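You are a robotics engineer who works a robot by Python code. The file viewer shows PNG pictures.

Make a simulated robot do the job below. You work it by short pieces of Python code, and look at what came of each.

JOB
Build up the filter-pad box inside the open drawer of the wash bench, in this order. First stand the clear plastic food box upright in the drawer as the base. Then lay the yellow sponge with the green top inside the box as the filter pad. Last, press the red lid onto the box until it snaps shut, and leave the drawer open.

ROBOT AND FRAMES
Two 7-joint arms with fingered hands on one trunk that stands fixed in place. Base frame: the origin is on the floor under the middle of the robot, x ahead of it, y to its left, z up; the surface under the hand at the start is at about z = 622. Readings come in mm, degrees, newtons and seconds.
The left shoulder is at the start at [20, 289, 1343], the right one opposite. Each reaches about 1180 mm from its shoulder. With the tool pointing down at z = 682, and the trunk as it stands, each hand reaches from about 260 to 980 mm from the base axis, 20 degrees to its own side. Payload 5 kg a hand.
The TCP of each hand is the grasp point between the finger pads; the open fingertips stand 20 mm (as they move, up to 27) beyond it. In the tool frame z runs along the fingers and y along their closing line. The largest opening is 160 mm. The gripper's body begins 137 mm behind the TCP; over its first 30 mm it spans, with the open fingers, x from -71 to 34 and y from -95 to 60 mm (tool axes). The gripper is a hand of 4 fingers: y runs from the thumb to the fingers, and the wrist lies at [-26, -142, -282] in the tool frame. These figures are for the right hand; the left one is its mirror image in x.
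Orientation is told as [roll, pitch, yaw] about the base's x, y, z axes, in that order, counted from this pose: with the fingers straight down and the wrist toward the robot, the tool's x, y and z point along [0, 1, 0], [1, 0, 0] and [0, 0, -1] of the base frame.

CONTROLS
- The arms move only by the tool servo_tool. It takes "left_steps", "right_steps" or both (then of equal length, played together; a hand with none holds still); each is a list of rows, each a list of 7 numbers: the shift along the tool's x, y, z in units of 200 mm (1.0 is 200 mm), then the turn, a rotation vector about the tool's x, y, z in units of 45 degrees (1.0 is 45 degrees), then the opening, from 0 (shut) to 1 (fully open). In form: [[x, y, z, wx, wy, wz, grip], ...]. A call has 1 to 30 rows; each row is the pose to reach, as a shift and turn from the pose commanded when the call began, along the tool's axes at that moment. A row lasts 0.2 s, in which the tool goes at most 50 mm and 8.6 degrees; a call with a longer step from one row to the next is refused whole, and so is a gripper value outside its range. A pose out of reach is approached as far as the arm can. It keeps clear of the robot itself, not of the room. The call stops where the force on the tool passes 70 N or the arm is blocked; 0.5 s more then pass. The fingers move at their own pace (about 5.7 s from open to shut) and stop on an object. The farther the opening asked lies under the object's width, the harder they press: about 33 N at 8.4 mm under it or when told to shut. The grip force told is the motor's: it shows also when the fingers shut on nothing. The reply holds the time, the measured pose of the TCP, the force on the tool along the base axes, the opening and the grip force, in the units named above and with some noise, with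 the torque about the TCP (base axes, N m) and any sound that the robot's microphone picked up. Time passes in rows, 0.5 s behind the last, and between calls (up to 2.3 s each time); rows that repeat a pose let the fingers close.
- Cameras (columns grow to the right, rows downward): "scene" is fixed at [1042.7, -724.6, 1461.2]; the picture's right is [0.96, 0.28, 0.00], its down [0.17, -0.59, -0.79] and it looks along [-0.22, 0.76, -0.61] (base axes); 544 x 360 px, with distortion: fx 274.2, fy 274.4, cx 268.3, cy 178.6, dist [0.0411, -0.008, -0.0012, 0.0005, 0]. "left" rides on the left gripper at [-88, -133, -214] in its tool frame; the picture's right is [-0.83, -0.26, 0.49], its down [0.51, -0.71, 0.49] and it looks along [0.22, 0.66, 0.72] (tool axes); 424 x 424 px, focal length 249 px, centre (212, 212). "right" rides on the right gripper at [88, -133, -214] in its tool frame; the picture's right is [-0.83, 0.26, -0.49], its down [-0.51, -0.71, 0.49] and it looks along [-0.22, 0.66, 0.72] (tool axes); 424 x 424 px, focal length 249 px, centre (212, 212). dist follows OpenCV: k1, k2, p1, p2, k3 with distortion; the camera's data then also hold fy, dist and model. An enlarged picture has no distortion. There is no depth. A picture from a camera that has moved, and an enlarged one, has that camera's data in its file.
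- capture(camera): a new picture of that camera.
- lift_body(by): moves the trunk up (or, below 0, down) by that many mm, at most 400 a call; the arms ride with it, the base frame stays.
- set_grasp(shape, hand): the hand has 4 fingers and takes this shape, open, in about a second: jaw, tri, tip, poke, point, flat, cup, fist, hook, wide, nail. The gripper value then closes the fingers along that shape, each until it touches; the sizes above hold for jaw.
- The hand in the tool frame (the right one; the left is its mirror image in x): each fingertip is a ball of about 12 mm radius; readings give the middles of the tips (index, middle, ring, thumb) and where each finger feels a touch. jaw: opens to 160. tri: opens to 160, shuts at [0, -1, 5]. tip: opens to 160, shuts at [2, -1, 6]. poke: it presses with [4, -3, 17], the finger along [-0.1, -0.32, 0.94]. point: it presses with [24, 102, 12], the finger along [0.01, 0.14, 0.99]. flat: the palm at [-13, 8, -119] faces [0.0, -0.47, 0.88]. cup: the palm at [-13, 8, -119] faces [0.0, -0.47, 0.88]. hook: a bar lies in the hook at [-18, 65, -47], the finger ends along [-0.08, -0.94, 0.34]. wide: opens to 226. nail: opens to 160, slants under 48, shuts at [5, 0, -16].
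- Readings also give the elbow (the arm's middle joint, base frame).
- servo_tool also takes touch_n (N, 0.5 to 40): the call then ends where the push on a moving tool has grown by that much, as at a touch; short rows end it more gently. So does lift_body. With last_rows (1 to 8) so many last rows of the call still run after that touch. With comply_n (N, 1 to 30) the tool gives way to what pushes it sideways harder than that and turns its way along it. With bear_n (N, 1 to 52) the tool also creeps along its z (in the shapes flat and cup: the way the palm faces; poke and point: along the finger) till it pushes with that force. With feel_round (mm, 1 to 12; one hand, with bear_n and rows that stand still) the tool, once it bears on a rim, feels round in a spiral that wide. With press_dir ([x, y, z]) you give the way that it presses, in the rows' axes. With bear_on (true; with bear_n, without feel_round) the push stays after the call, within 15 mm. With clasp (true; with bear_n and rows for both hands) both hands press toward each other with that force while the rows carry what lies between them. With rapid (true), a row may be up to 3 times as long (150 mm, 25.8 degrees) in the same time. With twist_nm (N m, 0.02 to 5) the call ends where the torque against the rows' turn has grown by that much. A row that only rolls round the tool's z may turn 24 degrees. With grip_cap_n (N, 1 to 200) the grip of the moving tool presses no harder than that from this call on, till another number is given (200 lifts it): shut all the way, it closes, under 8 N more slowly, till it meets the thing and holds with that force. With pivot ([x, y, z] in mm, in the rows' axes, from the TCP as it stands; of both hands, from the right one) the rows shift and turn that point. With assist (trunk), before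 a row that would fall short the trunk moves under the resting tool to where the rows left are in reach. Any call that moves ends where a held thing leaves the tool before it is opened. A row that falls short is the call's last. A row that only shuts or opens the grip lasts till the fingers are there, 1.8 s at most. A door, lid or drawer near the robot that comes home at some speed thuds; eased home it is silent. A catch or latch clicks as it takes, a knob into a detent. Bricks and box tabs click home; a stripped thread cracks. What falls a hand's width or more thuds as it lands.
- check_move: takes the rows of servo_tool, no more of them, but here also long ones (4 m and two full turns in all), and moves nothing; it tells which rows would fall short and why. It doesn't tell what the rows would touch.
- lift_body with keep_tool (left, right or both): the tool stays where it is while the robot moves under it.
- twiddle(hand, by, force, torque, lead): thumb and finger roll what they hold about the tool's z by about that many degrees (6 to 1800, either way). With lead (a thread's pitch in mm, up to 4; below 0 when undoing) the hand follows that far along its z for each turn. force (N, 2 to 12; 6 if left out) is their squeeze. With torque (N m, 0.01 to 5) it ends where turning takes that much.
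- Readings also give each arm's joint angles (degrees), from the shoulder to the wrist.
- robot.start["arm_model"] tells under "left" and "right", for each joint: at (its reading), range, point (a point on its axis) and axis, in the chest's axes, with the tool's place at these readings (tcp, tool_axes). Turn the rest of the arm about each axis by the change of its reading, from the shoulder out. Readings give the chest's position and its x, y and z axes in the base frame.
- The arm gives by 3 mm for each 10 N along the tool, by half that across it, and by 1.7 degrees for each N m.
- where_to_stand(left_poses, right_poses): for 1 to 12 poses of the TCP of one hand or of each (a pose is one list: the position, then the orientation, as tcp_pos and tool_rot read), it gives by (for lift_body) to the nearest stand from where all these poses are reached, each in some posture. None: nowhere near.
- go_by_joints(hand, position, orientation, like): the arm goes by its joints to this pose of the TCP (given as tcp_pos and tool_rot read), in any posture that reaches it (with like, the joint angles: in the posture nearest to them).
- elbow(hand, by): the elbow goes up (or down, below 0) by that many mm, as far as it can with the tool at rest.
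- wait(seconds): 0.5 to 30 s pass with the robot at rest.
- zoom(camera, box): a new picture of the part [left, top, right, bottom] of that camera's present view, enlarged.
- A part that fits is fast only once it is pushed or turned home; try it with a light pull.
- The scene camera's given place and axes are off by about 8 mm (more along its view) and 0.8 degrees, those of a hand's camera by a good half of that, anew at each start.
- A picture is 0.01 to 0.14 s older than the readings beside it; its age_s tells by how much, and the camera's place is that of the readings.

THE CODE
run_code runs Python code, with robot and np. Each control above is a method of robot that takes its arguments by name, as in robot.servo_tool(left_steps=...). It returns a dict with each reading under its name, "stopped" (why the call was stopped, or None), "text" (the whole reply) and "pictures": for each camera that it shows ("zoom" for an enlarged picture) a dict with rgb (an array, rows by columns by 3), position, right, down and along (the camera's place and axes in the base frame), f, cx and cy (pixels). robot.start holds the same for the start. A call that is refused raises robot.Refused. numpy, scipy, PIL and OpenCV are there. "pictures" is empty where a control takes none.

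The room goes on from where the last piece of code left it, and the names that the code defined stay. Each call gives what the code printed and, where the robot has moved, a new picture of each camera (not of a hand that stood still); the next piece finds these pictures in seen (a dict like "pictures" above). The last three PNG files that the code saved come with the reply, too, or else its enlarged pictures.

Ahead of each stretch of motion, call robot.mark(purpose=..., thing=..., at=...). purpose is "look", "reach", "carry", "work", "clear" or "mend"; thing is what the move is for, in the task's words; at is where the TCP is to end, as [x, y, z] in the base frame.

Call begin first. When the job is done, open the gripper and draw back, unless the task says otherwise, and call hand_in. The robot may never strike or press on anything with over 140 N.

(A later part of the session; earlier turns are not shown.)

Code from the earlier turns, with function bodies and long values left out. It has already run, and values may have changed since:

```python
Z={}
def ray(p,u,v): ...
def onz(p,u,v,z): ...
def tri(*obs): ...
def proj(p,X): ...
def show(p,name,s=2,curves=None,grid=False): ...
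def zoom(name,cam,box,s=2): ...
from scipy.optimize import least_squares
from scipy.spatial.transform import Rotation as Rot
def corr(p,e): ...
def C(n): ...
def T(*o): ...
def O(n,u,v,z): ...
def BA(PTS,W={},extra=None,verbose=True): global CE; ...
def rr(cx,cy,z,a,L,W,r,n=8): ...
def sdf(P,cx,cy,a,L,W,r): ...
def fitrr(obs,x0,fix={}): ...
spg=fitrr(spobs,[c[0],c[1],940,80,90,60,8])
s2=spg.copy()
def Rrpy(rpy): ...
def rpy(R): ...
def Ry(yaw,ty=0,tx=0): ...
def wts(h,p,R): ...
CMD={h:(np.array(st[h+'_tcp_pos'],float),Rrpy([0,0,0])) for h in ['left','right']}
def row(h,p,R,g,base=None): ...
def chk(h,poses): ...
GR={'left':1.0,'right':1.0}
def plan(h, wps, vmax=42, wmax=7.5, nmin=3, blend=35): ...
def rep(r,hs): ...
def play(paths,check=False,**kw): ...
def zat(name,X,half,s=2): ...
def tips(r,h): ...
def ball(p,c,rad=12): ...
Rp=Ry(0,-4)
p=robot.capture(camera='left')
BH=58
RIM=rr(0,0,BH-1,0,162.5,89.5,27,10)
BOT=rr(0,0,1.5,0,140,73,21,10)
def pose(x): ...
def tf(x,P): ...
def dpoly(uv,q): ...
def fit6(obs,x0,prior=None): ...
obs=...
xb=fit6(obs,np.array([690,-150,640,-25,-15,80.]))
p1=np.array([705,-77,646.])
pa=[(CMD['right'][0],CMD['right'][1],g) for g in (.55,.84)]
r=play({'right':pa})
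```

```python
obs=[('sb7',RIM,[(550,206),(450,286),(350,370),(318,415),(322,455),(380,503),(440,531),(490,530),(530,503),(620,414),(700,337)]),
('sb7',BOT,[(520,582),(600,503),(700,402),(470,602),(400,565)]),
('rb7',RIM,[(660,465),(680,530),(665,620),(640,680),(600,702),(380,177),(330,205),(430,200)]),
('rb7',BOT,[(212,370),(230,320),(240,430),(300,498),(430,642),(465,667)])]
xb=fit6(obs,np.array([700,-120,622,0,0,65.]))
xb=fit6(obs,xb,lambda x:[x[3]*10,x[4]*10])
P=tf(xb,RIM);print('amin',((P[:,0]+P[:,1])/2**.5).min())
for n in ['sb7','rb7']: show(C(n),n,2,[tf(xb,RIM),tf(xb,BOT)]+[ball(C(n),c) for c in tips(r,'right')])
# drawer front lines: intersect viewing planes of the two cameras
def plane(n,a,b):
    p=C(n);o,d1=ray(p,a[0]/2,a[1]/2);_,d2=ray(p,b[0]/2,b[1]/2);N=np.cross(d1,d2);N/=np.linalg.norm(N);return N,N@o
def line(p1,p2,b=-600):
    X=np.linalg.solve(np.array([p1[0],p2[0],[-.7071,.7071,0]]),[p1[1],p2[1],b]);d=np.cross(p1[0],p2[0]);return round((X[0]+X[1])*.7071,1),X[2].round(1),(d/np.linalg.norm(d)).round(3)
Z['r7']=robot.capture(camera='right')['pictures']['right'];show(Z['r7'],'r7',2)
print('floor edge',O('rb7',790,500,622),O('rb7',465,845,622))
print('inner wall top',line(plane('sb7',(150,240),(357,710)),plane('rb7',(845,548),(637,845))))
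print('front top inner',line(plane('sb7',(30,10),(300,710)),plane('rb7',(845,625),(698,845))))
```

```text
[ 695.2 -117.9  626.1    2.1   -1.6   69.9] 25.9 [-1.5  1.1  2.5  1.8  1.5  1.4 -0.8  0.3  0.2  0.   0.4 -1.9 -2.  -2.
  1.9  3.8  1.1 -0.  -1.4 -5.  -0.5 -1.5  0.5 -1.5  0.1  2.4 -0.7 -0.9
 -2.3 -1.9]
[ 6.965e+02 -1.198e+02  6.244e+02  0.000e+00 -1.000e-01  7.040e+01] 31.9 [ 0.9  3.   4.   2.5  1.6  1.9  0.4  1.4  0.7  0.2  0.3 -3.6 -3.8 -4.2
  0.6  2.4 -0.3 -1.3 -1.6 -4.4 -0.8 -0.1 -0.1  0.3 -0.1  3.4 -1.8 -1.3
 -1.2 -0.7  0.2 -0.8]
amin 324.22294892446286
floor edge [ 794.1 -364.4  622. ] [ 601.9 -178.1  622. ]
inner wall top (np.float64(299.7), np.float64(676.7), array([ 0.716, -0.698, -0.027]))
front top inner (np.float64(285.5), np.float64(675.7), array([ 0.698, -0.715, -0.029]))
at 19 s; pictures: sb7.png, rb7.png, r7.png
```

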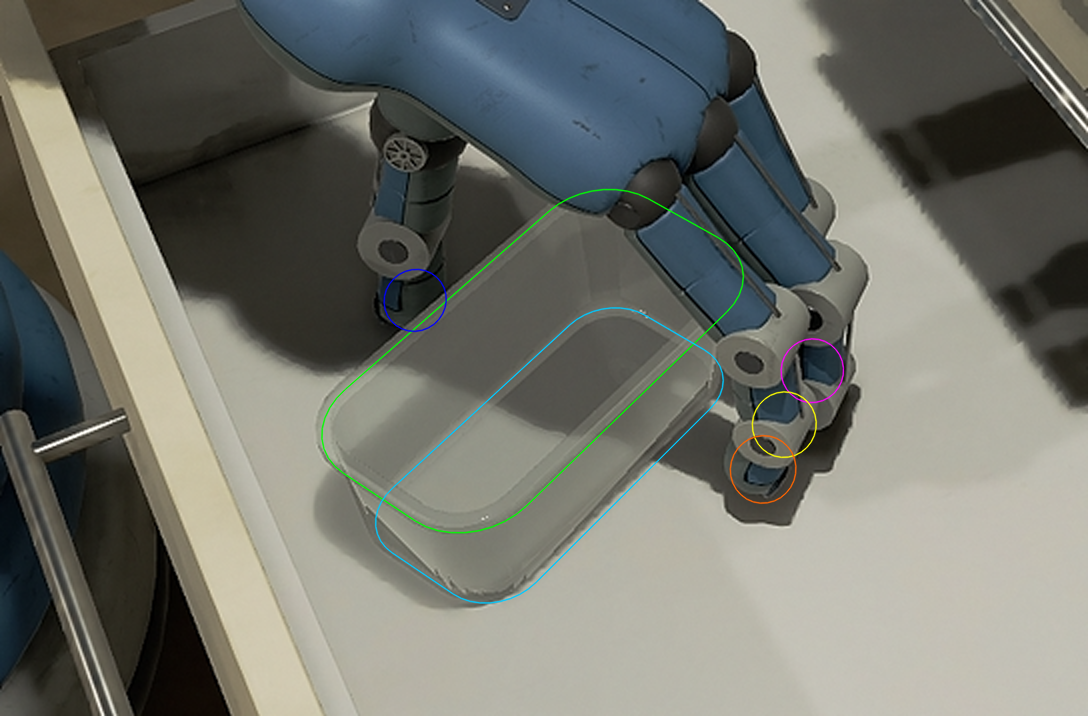

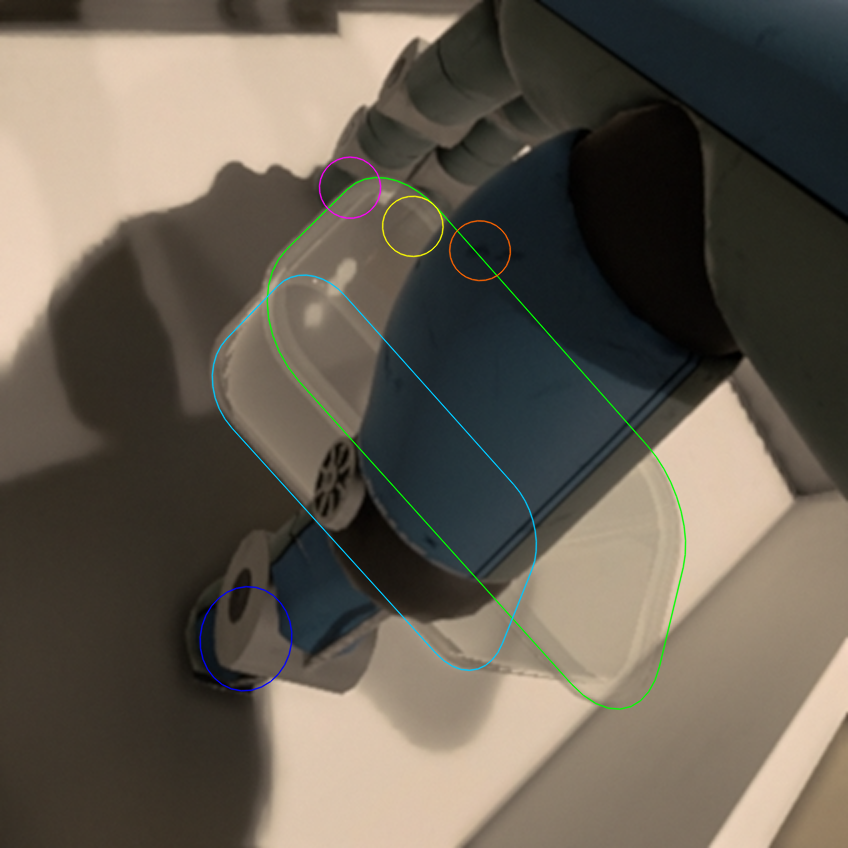

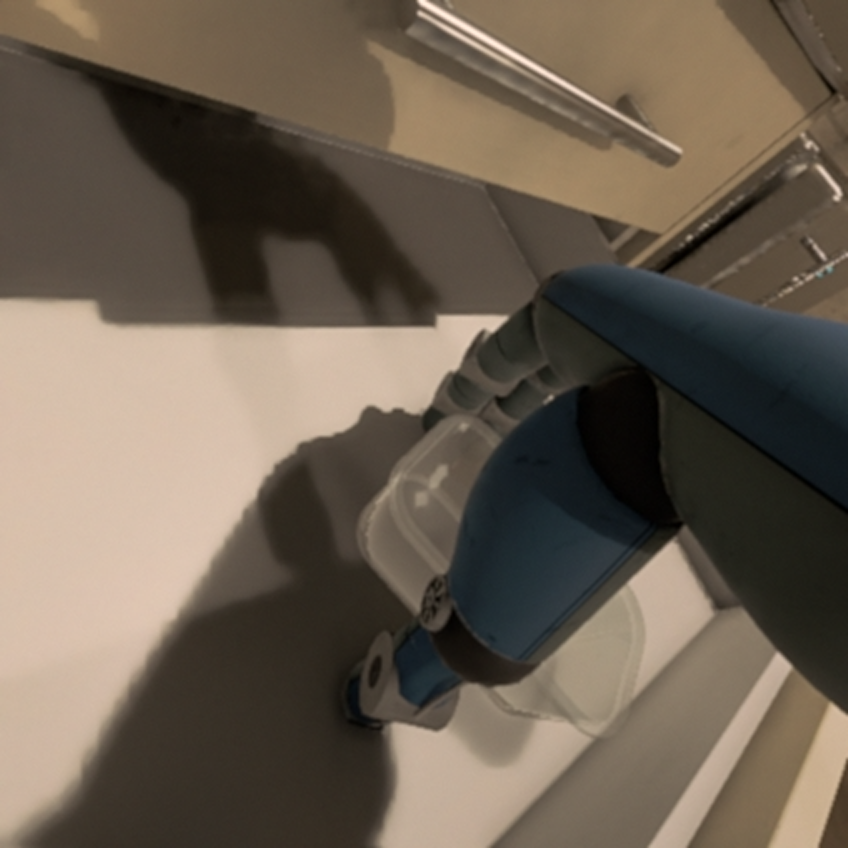

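```python
r7=r
Rl=Ry(-44.6,30)
pa=plan('right',[([705,-77,770],Rp,.84),([745,-130,1000],Ry(-15,8),.84),([980,-230,1040],Rl,.84)],vmax=45)
play({'right':pa},check=True)
robot.mark(purpose="clear",thing="clear plastic food box",at=[980,-230,1040])
r=play({'right':pa})
robot.mark(purpose="reach",thing="red lid",at=[980,-230,1040])
r=robot.set_grasp(shape='tip',hand='right');rep(r,['right']);GR['right']=1.0;r8=r
zat('sb8',[695,-119,655],30);zat('sh8',[940,-230,1100],65);zat('lh8',[960,-230,1070],70);
```

```text
16 every row is in reach
right fingertips at the last pose, as now bent (base frame): [[1044.0, -279.0, 1040.0], [1026.0, -296.0, 1026.0], [1007.0, -318.0, 1017.0], [923.0, -173.0, 1036.0]]
aim-meas [ 0.2  1.9 -1. ] [-0.07 -0.35 -0.  ]
t 23.8 stopped: None []
{'tcp_pos': [979.8, -231.9, 1041.0], 'tool_rot': [29.8, 0.3, -44.6], 'force': [-0.2, 0.1, 0.6], 'moment': [-0.01, 0.01, 0.01], 'width': 135.1, 'grip_force': 0.0, 'shape': 'jaw', 'fingertips': [[9.5, 79.0, 6.4], [-19.4, 79.1, 6.4], [-47.9, 81.0, 0.1], [-0.2, -81.4, 5.0]], 'joint angles': [127.9, 5.2, 13.3, 71.9, 112.5, 22.0, -69.9], 'elbow': [392.3, -323.1, 1467.9], "joints allow a turn about the tool's z of": [50.0, -110.0]}
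t 24.7 stopped: None []
{'tcp_pos': [979.5, -231.7, 1041.4], 'tool_rot': [29.8, 0.3, -44.6], 'force': [-0.1, 0.4, -0.2], 'moment': [-0.01, 0.03, -0.01], 'width': 153.2, 'grip_force': 0.1, 'shape': 'tip', 'fingertips': [[-0.5, 90.6, 4.1], [-16.1, -5.8, -67.8], [-45.6, -12.0, -80.6], [-0.6, -92.6, 3.4]], 'joint angles': [127.9, 5.2, 13.3, 71.9, 112.5, 22.1, -69.9], 'elbow': [392.3, -323.1, 1467.9]}
at 26 s; pictures: scene, right, sb8.png, sh8.png, lh8.png
```

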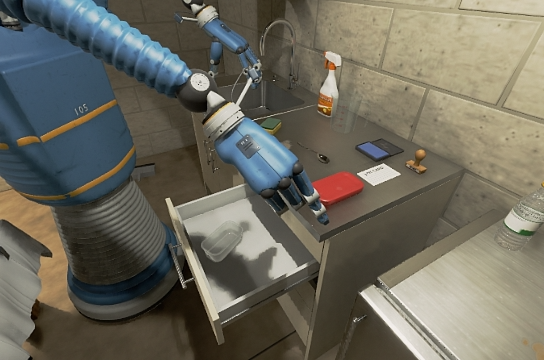

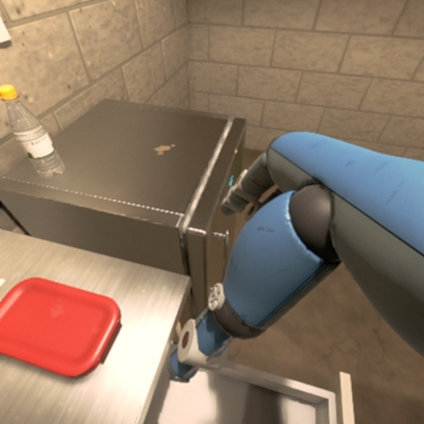

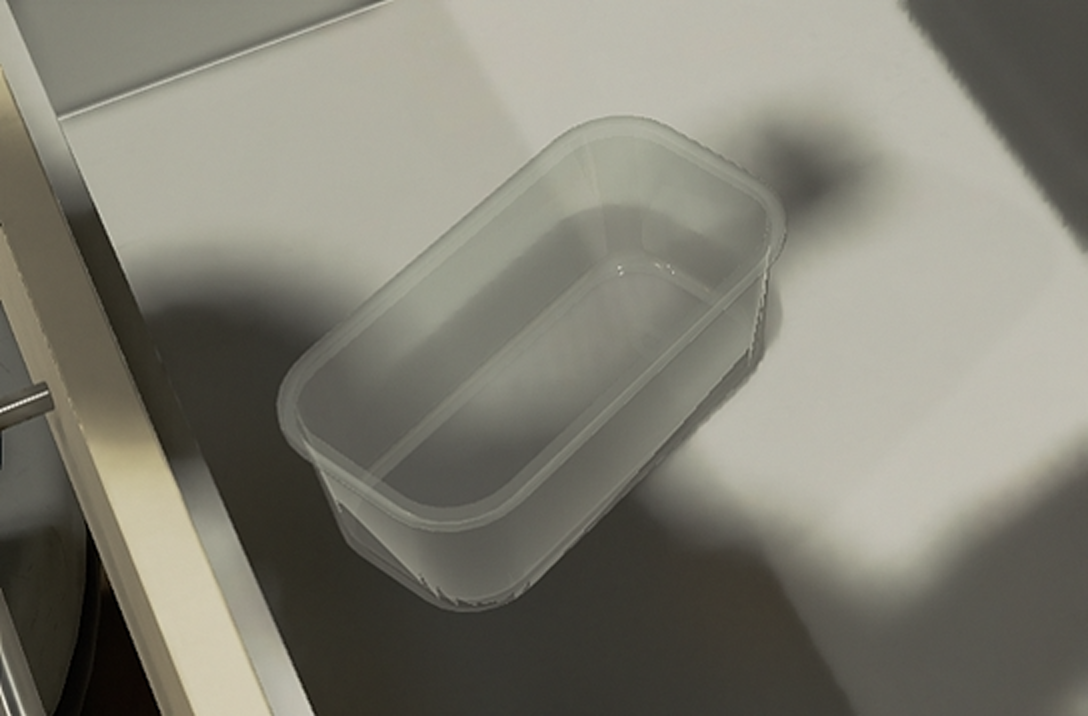

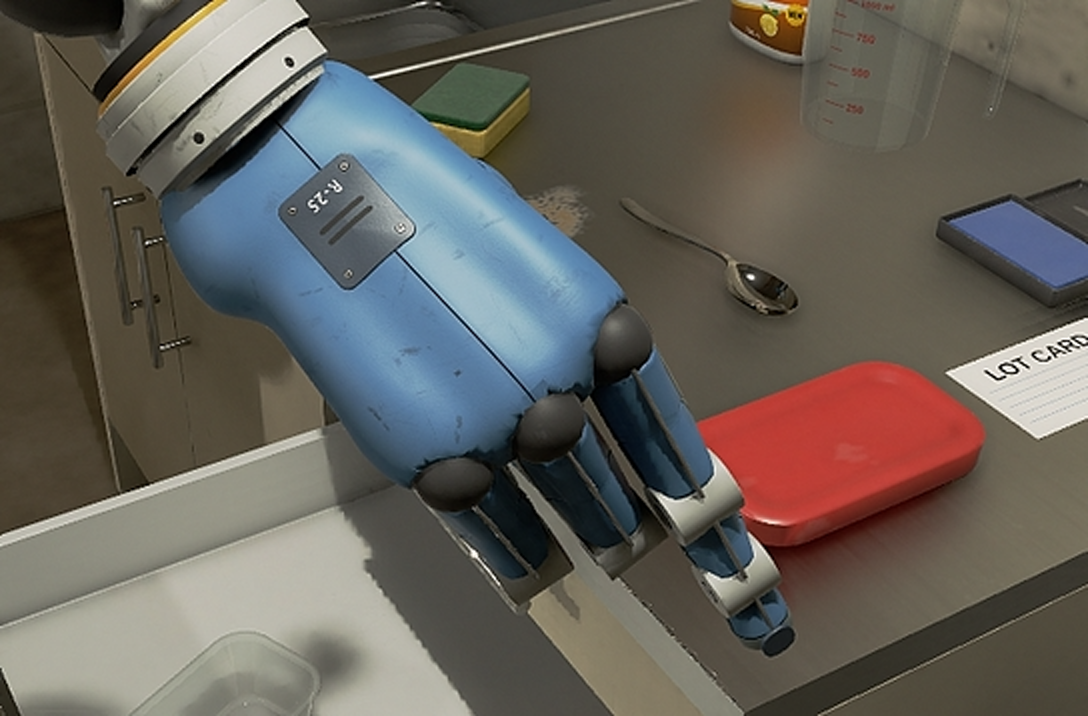

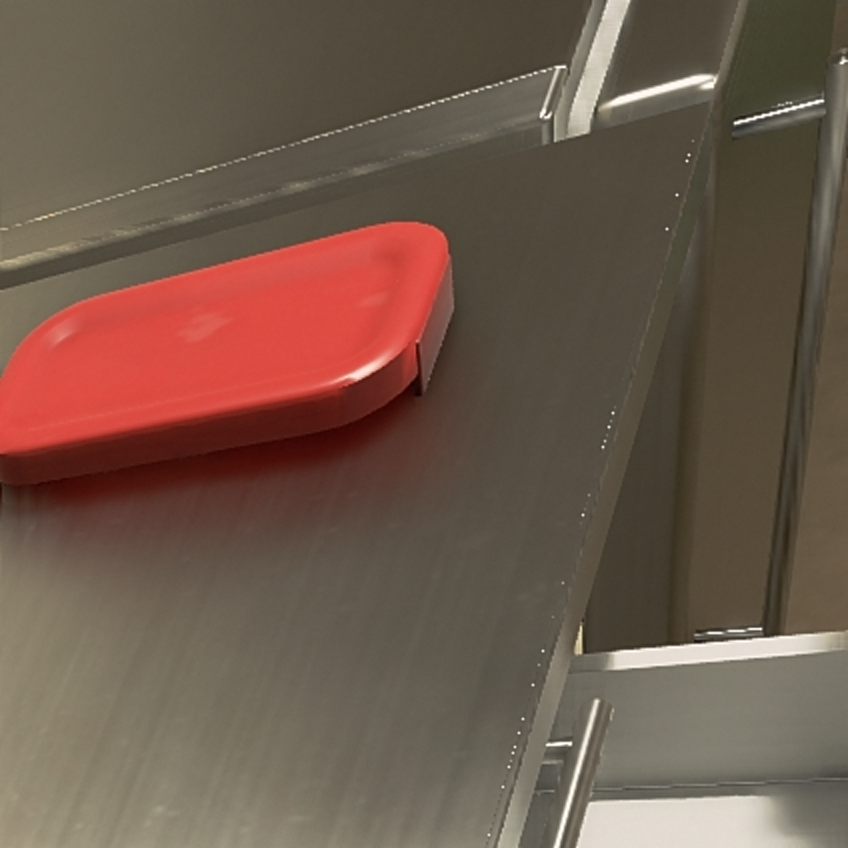

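```python
zat('rl8',[1062,-33,930],75,0);zat('rd8',[850,-370,690],60,0);Z['r8']=robot.capture(camera='right')['pictures']['right']
Rs=Ry(-10,-17); u80=np.array([np.cos(np.radians(80)),np.sin(np.radians(80)),0])
ps=np.array([756,321.5,930.5])+29*u80-Rs@[0,0,5.5]
robot.mark(purpose="reach",thing="yellow sponge with the green top",at=[float(a) for a in ps.round()])
r=robot.set_grasp(shape='tip',hand='left');GR['left']=1.0
CMD['left']=(np.array([598.4,324.6,1098.8]),Rrpy([0,0,0]))
pa=plan('left',[(ps+[-10,0,70],Rs,.7),(ps,Rs,.58)],vmax=28,blend=30)
play({'left':pa},check=True)
r=play({'left':pa});r9=r
zat('ss9',[756,330,980],36);zat('ls9',[756,330,935],80)
for n in ['ss9','ls9']: show(C(n),n,2,[rr(*spg),rr(*s2)]+[ball(C(n),c) for c in tips(r,'left')])
```

```text
12 every row is in reach
left fingertips at the last pose, as now bent (base frame): [[849.0, 333.0, 934.0], [761.0, 386.0, 997.0], [761.0, 419.0, 1005.0], [668.0, 366.0, 935.0]]
aim-meas [ 1.   1.5 -1.6] [-0.21 -0.06  0.1 ]
t 32.8 stopped: None []
{'tcp_pos': [760.3, 350.1, 937.4], 'tool_rot': [-16.8, 0.1, -10.1], 'force': [0.2, 0.1, 0.4], 'moment': [0.04, -0.01, 0.01], 'width': 91.8, 'grip_force': 0.0, 'shape': 'tip', 'fingertips': [[0.9, 58.3, 6.5], [16.4, -5.9, -72.8], [45.5, -11.0, -87.6], [-0.5, -59.5, 4.8]], 'joint angles': [134.2, 37.8, 14.3, 94.0, -12.8, -14.3, -19.4], 'elbow': [301.7, 554.8, 1447.6], "joints allow a turn about the tool's z of": [90.0, -150.0]}
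at 33 s; pictures: scene, left, ss9.png, ls9.png
```

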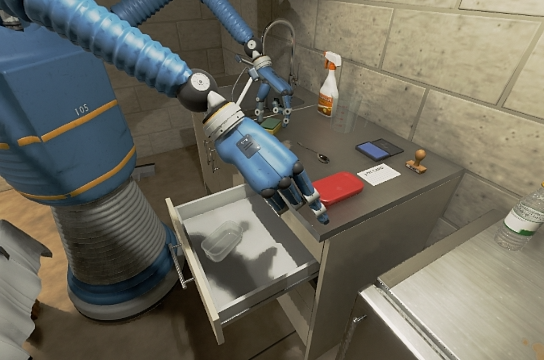

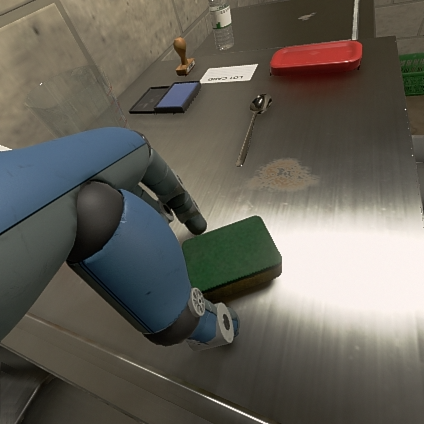

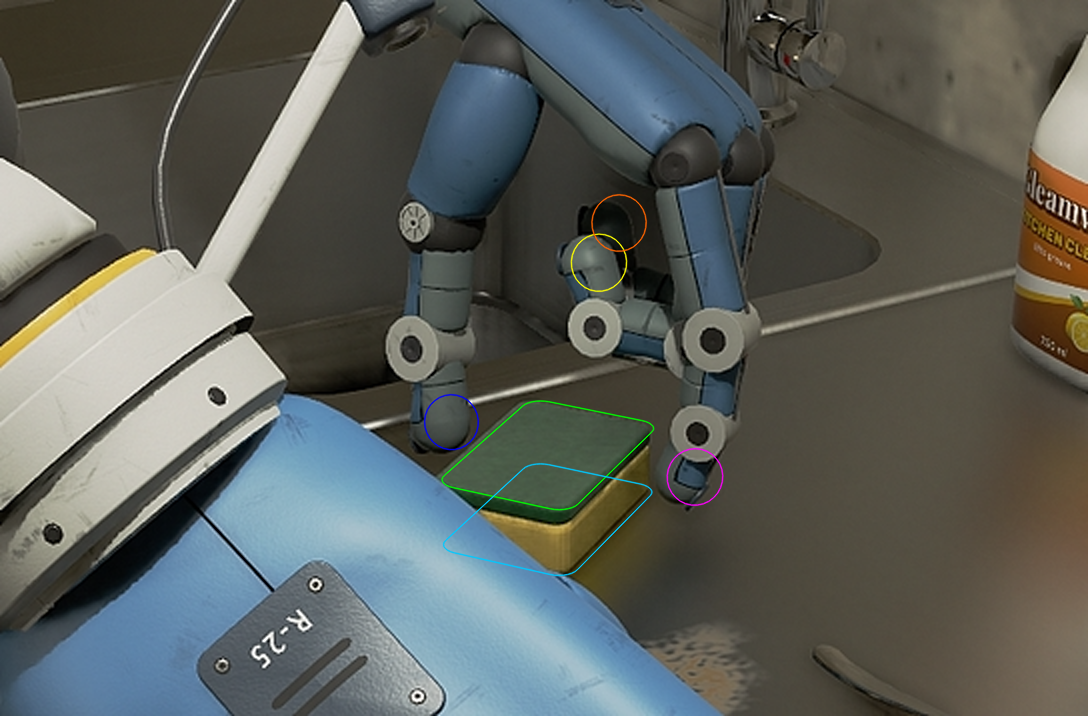

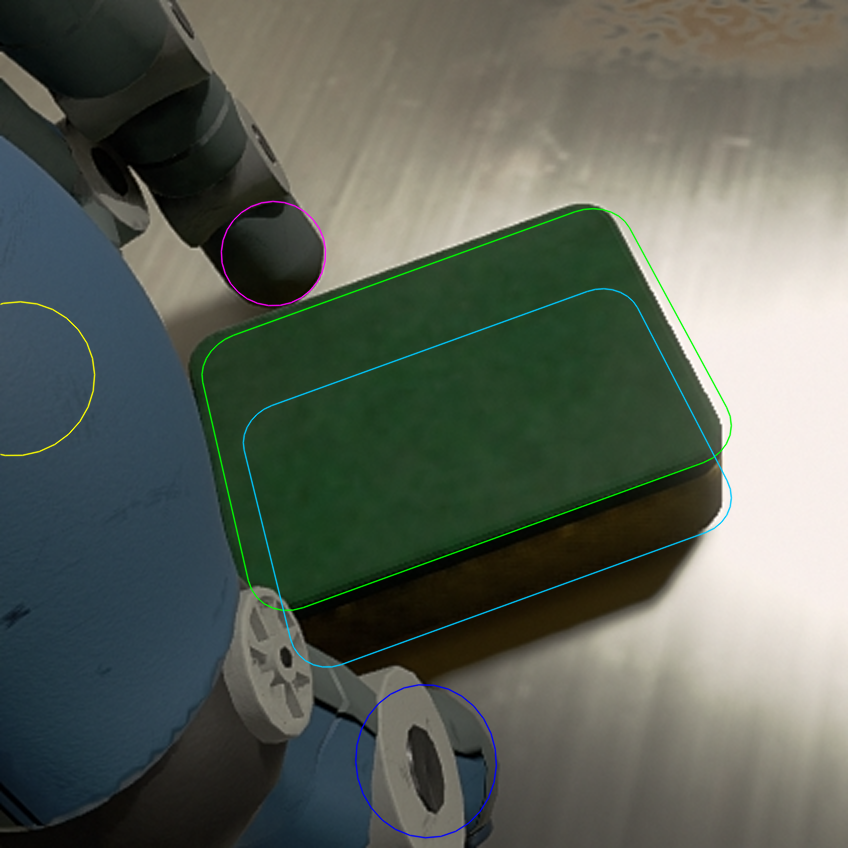

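```python
zat('lc9',[1195,100,911],40,0)
r=play({'left':[(ps,Rs,.3),(ps,Rs,.2)]},grip_cap_n=8);r10=r
if 50<r['left_width']<70:
    robot.mark(purpose="carry",thing="yellow sponge with the green top",at=[695,-119,698])
    pa=plan('left',[(ps+[-3,-8,45],Rs,.2)],vmax=18)
    r=play({'left':pa});r11=r
zat('ss11',[756,330,1000],36);zat('ls11',[753,325,980],80);
```

```text
aim-meas [ 1.1  1.6 -1.9] [-0.12 -0.08  0.1 ]
t 37.5 stopped: None []
{'tcp_pos': [760.2, 350.0, 937.7], 'tool_rot': [-16.9, 0.1, -10.1], 'force': [0.0, -0.8, 0.4], 'mean force': [-0.07, 0.03, 0.15], 'moment': [-0.04, 0.03, 0.02], 'width': 43.5, 'grip_force': 7.7, 'shape': 'tip', 'fingertips': [[-0.4, 31.2, 5.9], [14.3, -6.2, -89.3], [45.4, -8.5, -101.4], [-0.4, -33.1, 3.1]], 'joint angles': [134.2, 37.7, 14.3, 94.0, -12.8, -14.3, -19.4], 'elbow': [301.7, 554.8, 1447.6], "joints allow a turn about the tool's z of": [90.0, -150.0]}
at 38 s; pictures: scene, left, ss11.png, ls11.png
```

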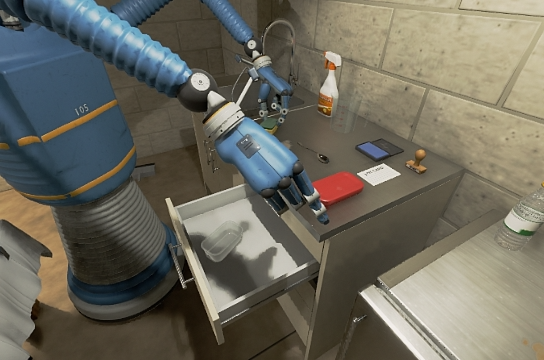

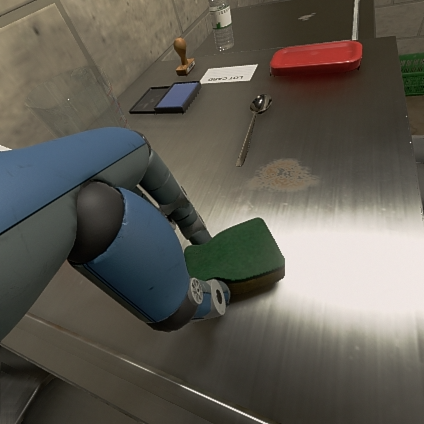

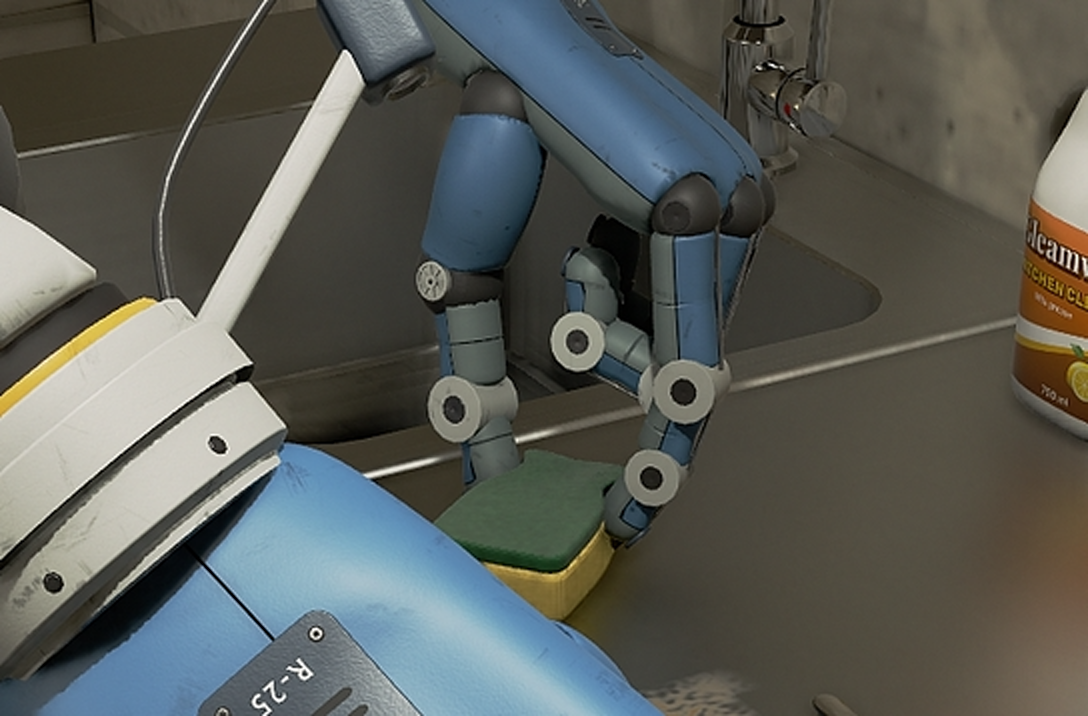

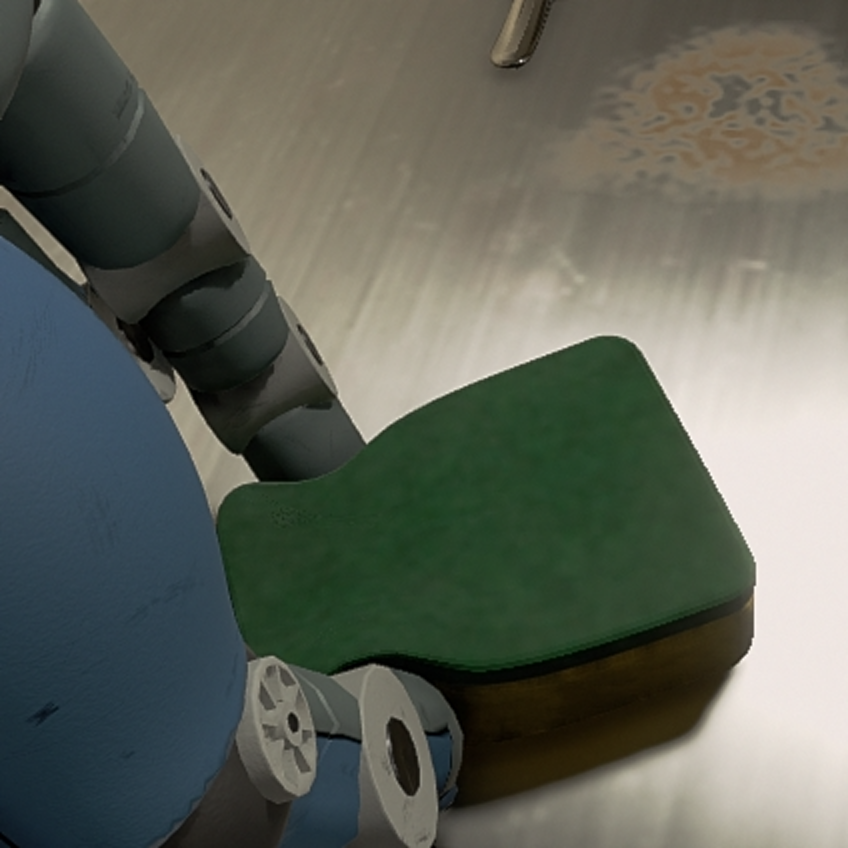

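```python
Rq=Ry(-20,25); pq=np.array([695.5,-118,770.])-Rq@[0,-1,4.5]
pa=plan('left',[([752,330,1020],Rs,.2),([672,-15,1012],Ry(-18,2),.2),([692,-110,850],Ry(-20,22),.2),(pq,Rq,.2)],vmax=42)
play({'left':pa+[(pq-[0,0,40],Rq,.2),(pq-[0,0,80],Rq,.2)]},check=True)
robot.mark(purpose="carry",thing="yellow sponge with the green top",at=[695,-120,697])
r=play({'left':pa});r12=r
zat('sb12',[695,-119,710],40);zat('lb12',[690,-130,700],110);
```

```text
21 every row is in reach
left fingertips at the last pose, as now bent (base frame): [[722.0, -130.0, 689.0], [682.0, -144.0, 785.0], [687.0, -121.0, 808.0], [665.0, -109.0, 692.0]]
aim-meas [ 1.4  1.2 -1.8] [ 0.06 -0.13  0.1 ]
t 46.2 stopped: None []
{'tcp_pos': [694.4, -121.3, 775.9], 'tool_rot': [24.9, 0.1, -20.1], 'force': [-0.7, -0.6, -0.1], 'moment': [-0.01, -0.03, -0.02], 'width': 39.6, 'grip_force': 7.7, 'shape': 'tip', 'fingertips': [[-1.5, 29.0, 6.0], [14.6, -4.1, -92.9], [44.9, -7.4, -103.7], [0.5, -31.0, 4.6]], 'joint angles': [113.2, -23.2, 35.8, 82.6, -105.0, -49.5, 89.6], 'elbow': [402.7, 94.0, 1356.4], "joints allow a turn about the tool's z of": [100.0, -60.0]}
at 47 s; pictures: scene, left, sb12.png, lb12.png
```

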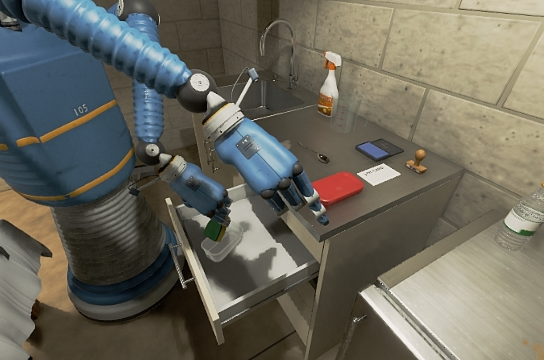

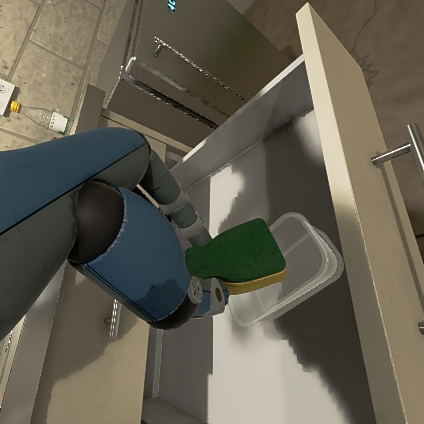

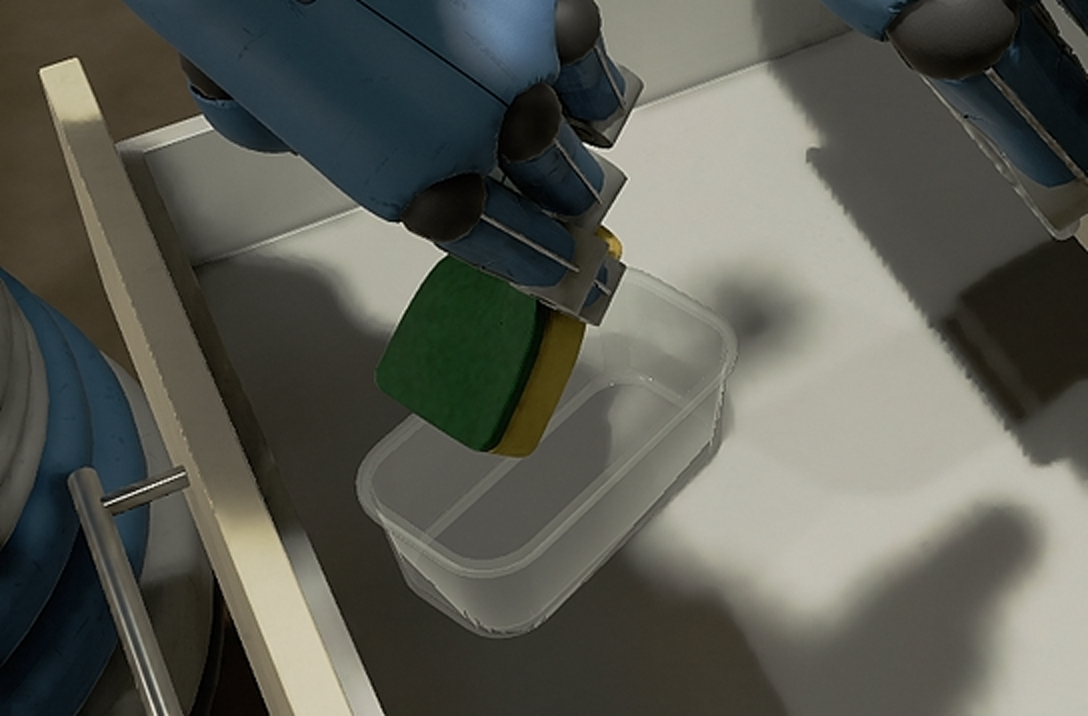

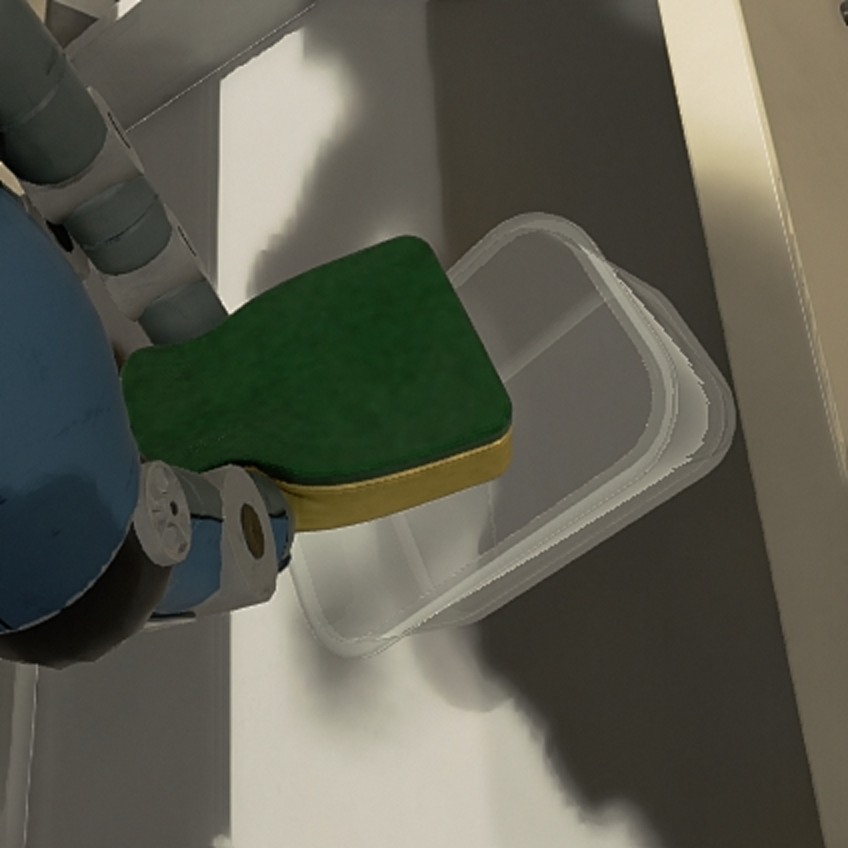

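```python
rim_sb8=[(625,115),(570,130),(500,189),(400,272),(310,349),(277,405),(290,445),(350,492),(420,530),(470,532),(520,507),(600,430),(700,337),(775,260),(787,225),(770,187),(700,142)]
rim_lb12=[(450,268),(500,222),(540,211),(580,227),(640,316),(679,400),(660,460),(600,508),(500,570),(400,640),(355,658),(315,632),(293,580)]
obs=[('sb8',RIM,rim_sb8),('lb12',RIM,rim_lb12),
('sb8',BOT,[(470,611),(520,595),(600,517),(700,420),(755,365),(400,581),(355,548)]),
('lb12',BOT,[(680,312),(720,372),(736,420),(715,470),(650,513),(560,570),(480,619)])]
xb=fit6(obs,xb,lambda x:[x[3]*10,x[4]*10])
def tool(r,h): return np.array(r[h+'_tcp_pos']),Rrpy(r[h+'_tool_rot'])
def moved(P,ra,rb,h):
    pa_,Ra=tool(ra,h);pb_,Rb_=tool(rb,h);return (P-pa_)@Ra@Rb_.T+pb_
ST=rr(0,0,30,0,95,63,8);SB=rr(0,0,0,0,95,64,8)
x0=np.r_[moved(np.array([[757.5,323,911]]),r10,r12,'left')[0],0,-42,70]
xs=fit6([('lb12',ST,[(330,262),(400,236),(428,243),(470,322),(510,400),(490,433),(420,455),(350,472),(123,375)]),('lb12',SB,[(500,479),(430,502),(360,522)]),
('sb12',ST,[(410,300),(385,352),(376,380),(420,412),(470,442),(510,405),(528,355)]),('sb12',SB,[(535,448),(555,405),(572,365)])],x0)
print(x0.round(1))
for n in ['sb12','lb12']: show(C(n),n,2,[tf(xb,RIM),tf(xb,BOT),tf(xs,ST),tf(xs,SB)]+[ball(C(n),c) for c in tips(r,'left')[[0,3]]])
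def inbox(P): t,R=pose(xb);return ((np.array(P)-t)@R).round(1)
print(inbox(tf(xs,np.array([[-47.5,32,0],[-47.5,-32,0],[47.5,32,0],[47.5,-32,0],[-47.5,32,30],[-47.5,-32,30]]))));print(inbox(tips(r,'left')))
```

```text
[ 696.  -121.3  627.     0.    -0.    69.8] 19.5 [ 0.5  0.3 -0.2  0.4  0.4  0.2  0.3  1.3  1.4  2.7  2.5  2.   2.4  1.2
  0.3 -0.4  0.3  0.8  1.  -0.3 -1.4 -3.  -0.3  1.3  2.   0.3  1.2  0.2
  0.2  0.8 -0.4 -1.  -1.5 -1.4 -0.8  0.8  0.6  0.9 -0.  -1.  -0.4 -0.3
 -0.6 -1.   0.1 -0.1]
[ 6.915e+02 -1.230e+02  7.441e+02  1.000e-01 -4.630e+01  6.880e+01] 6.7 [-0.7  0.9  0.2 -0.5 -0.3  0.1  0.3 -0.9 -2.6  0.9 -0.1 -0.5 -1.  -0.5
  0.7 -0.5 -1.7  0.5 -1.2  0.4 -0.6 -1. ]
[ 695.5 -124.2  738.     0.   -42.    70. ]
[[-35.5  36.3  82.8]
 [-36.4 -27.7  82.7]
 [ 30.1  35.2 151.5]
 [ 29.2 -28.8 151.4]
 [-57.1  36.6 103.5]
 [-58.1 -27.4 103.4]]
[[  0.7 -27.4 142.8]
 [-26.4   5.5 239.4]
 [ -3.4   8.8 261.9]
 [  1.8  32.6 145. ]]
at 47 s; pictures: sb12.png, lb12.png
```

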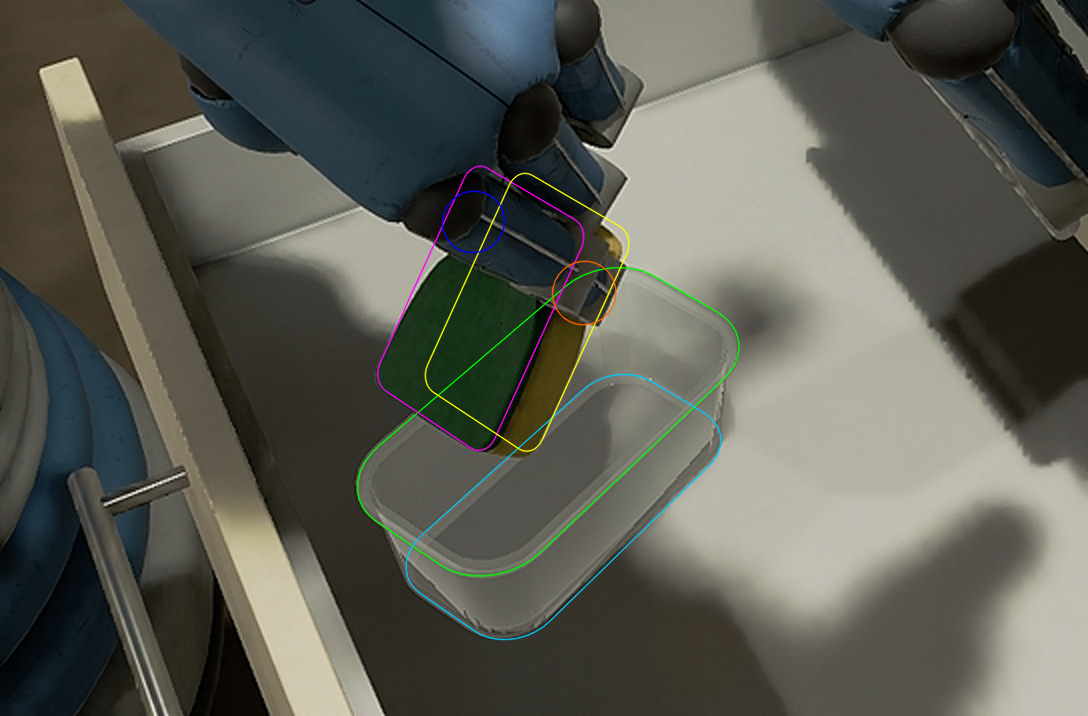

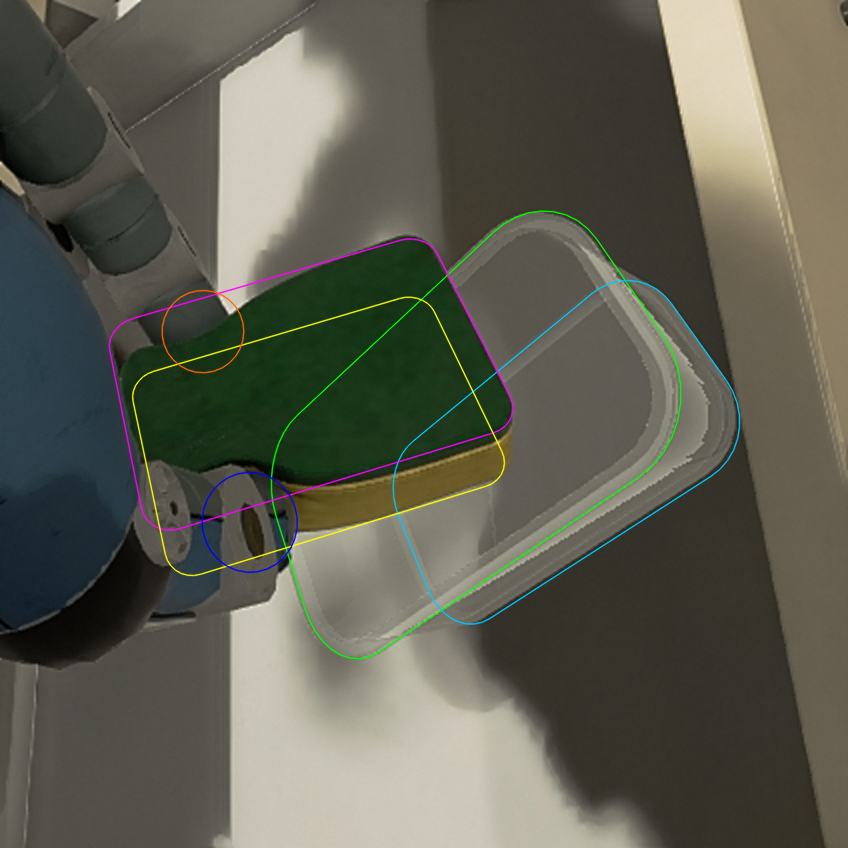

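```python
u70=np.array([np.cos(np.radians(70)),np.sin(np.radians(70)),0]);v70=np.array([-u70[1],u70[0],0])
p1=pq-3*v70-1*u70
pa=plan('left',[(p1-[0,0,18],Rq,.2),(p1-[0,0,75],Rq,.2)],vmax=10,blend=8)
r=play({'left':pa},touch_n=3);r13=r
zat('lb13',[690,-125,670],120);zat('sb13',[695,-119,670],30);
```

```text
aim-meas [ 1.   0.7 -2.2] [ 0.  -0.   0.2]
t 52.5 stopped: None []
{'tcp_pos': [697.3, -122.8, 701.3], 'tool_rot': [25.0, 0.0, -20.2], 'force': [0.7, -1.1, 0.3], 'moment': [-0.01, 0.02, -0.01], 'width': 39.6, 'grip_force': 8.2, 'shape': 'tip', 'fingertips': [[-1.5, 29.0, 6.0], [14.6, -4.1, -92.9], [44.9, -7.4, -103.7], [0.5, -31.0, 4.6]], 'touch': [None, None, None, [-6.4, -39.0, 17.5]], 'joint angles': [95.7, -15.3, 46.2, 76.6, -121.9, -62.0, 84.9], 'elbow': [442.5, 148.1, 1238.3], "joints allow a turn about the tool's z of": [90.0, -50.0]}
at 53 s; pictures: scene, left, lb13.png, sb13.png
```

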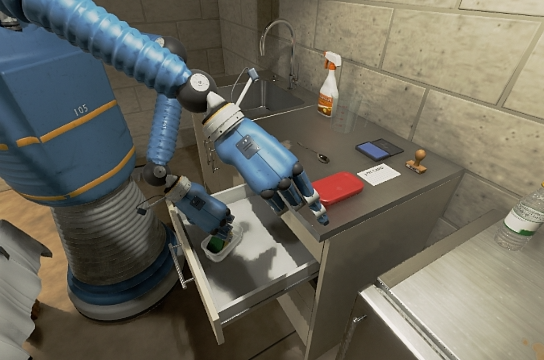

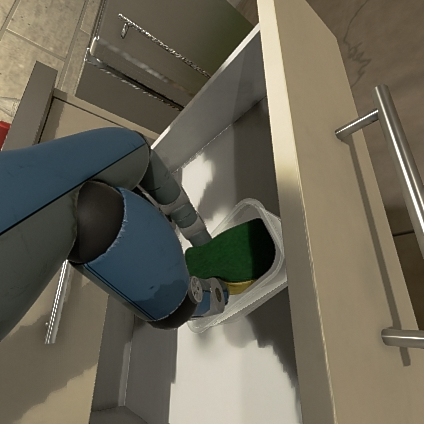

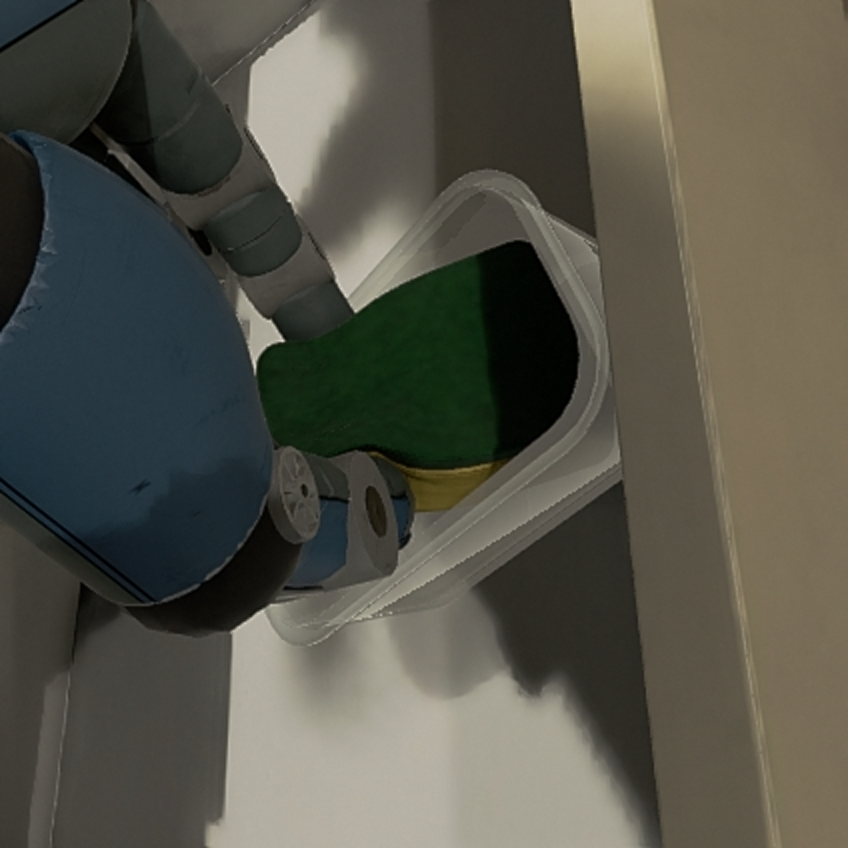

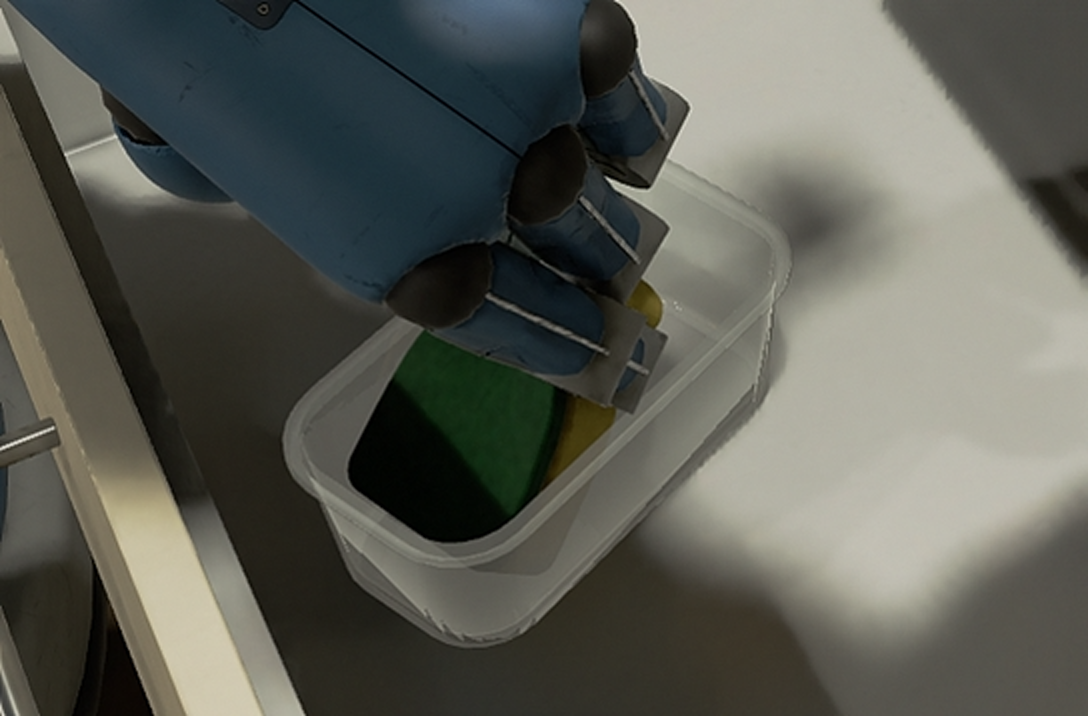

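```python
robot.mark(purpose="clear",thing="yellow sponge with the green top",at=[698,-122,703])
p2=p1-[0,0,71.5]
r=play({'left':[(p2,Rq,.25),(p2,Rq,.53)]});r14=r
zat('lb14',[690,-125,670],120);zat('sb14',[695,-119,670],30);
Z['l14']=robot.capture(camera='left')['pictures']['left']
print('front top inner',line(plane('sb12',(80,60),(352,712)),plane('lb12',(660,3),(823,845))))
print('front top outer',line(plane('sb12',(40,70),(280,712)),plane('lb12',(740,3),(846,480))))
```

```text
aim-meas [ 1.8 -0.1 -1.4] [-0.   0.   0.2]
t 54.6 stopped: None []
{'tcp_pos': [696.5, -122.0, 704.0], 'tool_rot': [25.0, 0.0, -20.2], 'force': [0.0, 0.1, -0.7], 'moment': [-0.05, 0.02, 0.0], 'width': 85.6, 'grip_force': 0.0, 'shape': 'tip', 'fingertips': [[0.1, 54.1, 6.1], [15.2, -4.8, -73.1], [45.4, -10.9, -86.6], [0.0, -57.2, 4.8]], 'joint angles': [96.0, -15.3, 46.3, 76.9, -121.7, -62.0, 84.9], 'elbow': [446.9, 148.8, 1243.8], "joints allow a turn about the tool's z of": [90.0, -50.0]}
front top inner (np.float64(285.7), np.float64(735.1), array([-0.71 ,  0.704,  0.02 ]))
front top outer (np.float64(265.0), np.float64(746.1), array([-0.701,  0.713,  0.009]))
at 55 s; pictures: scene, left, lb14.png, sb14.png
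```

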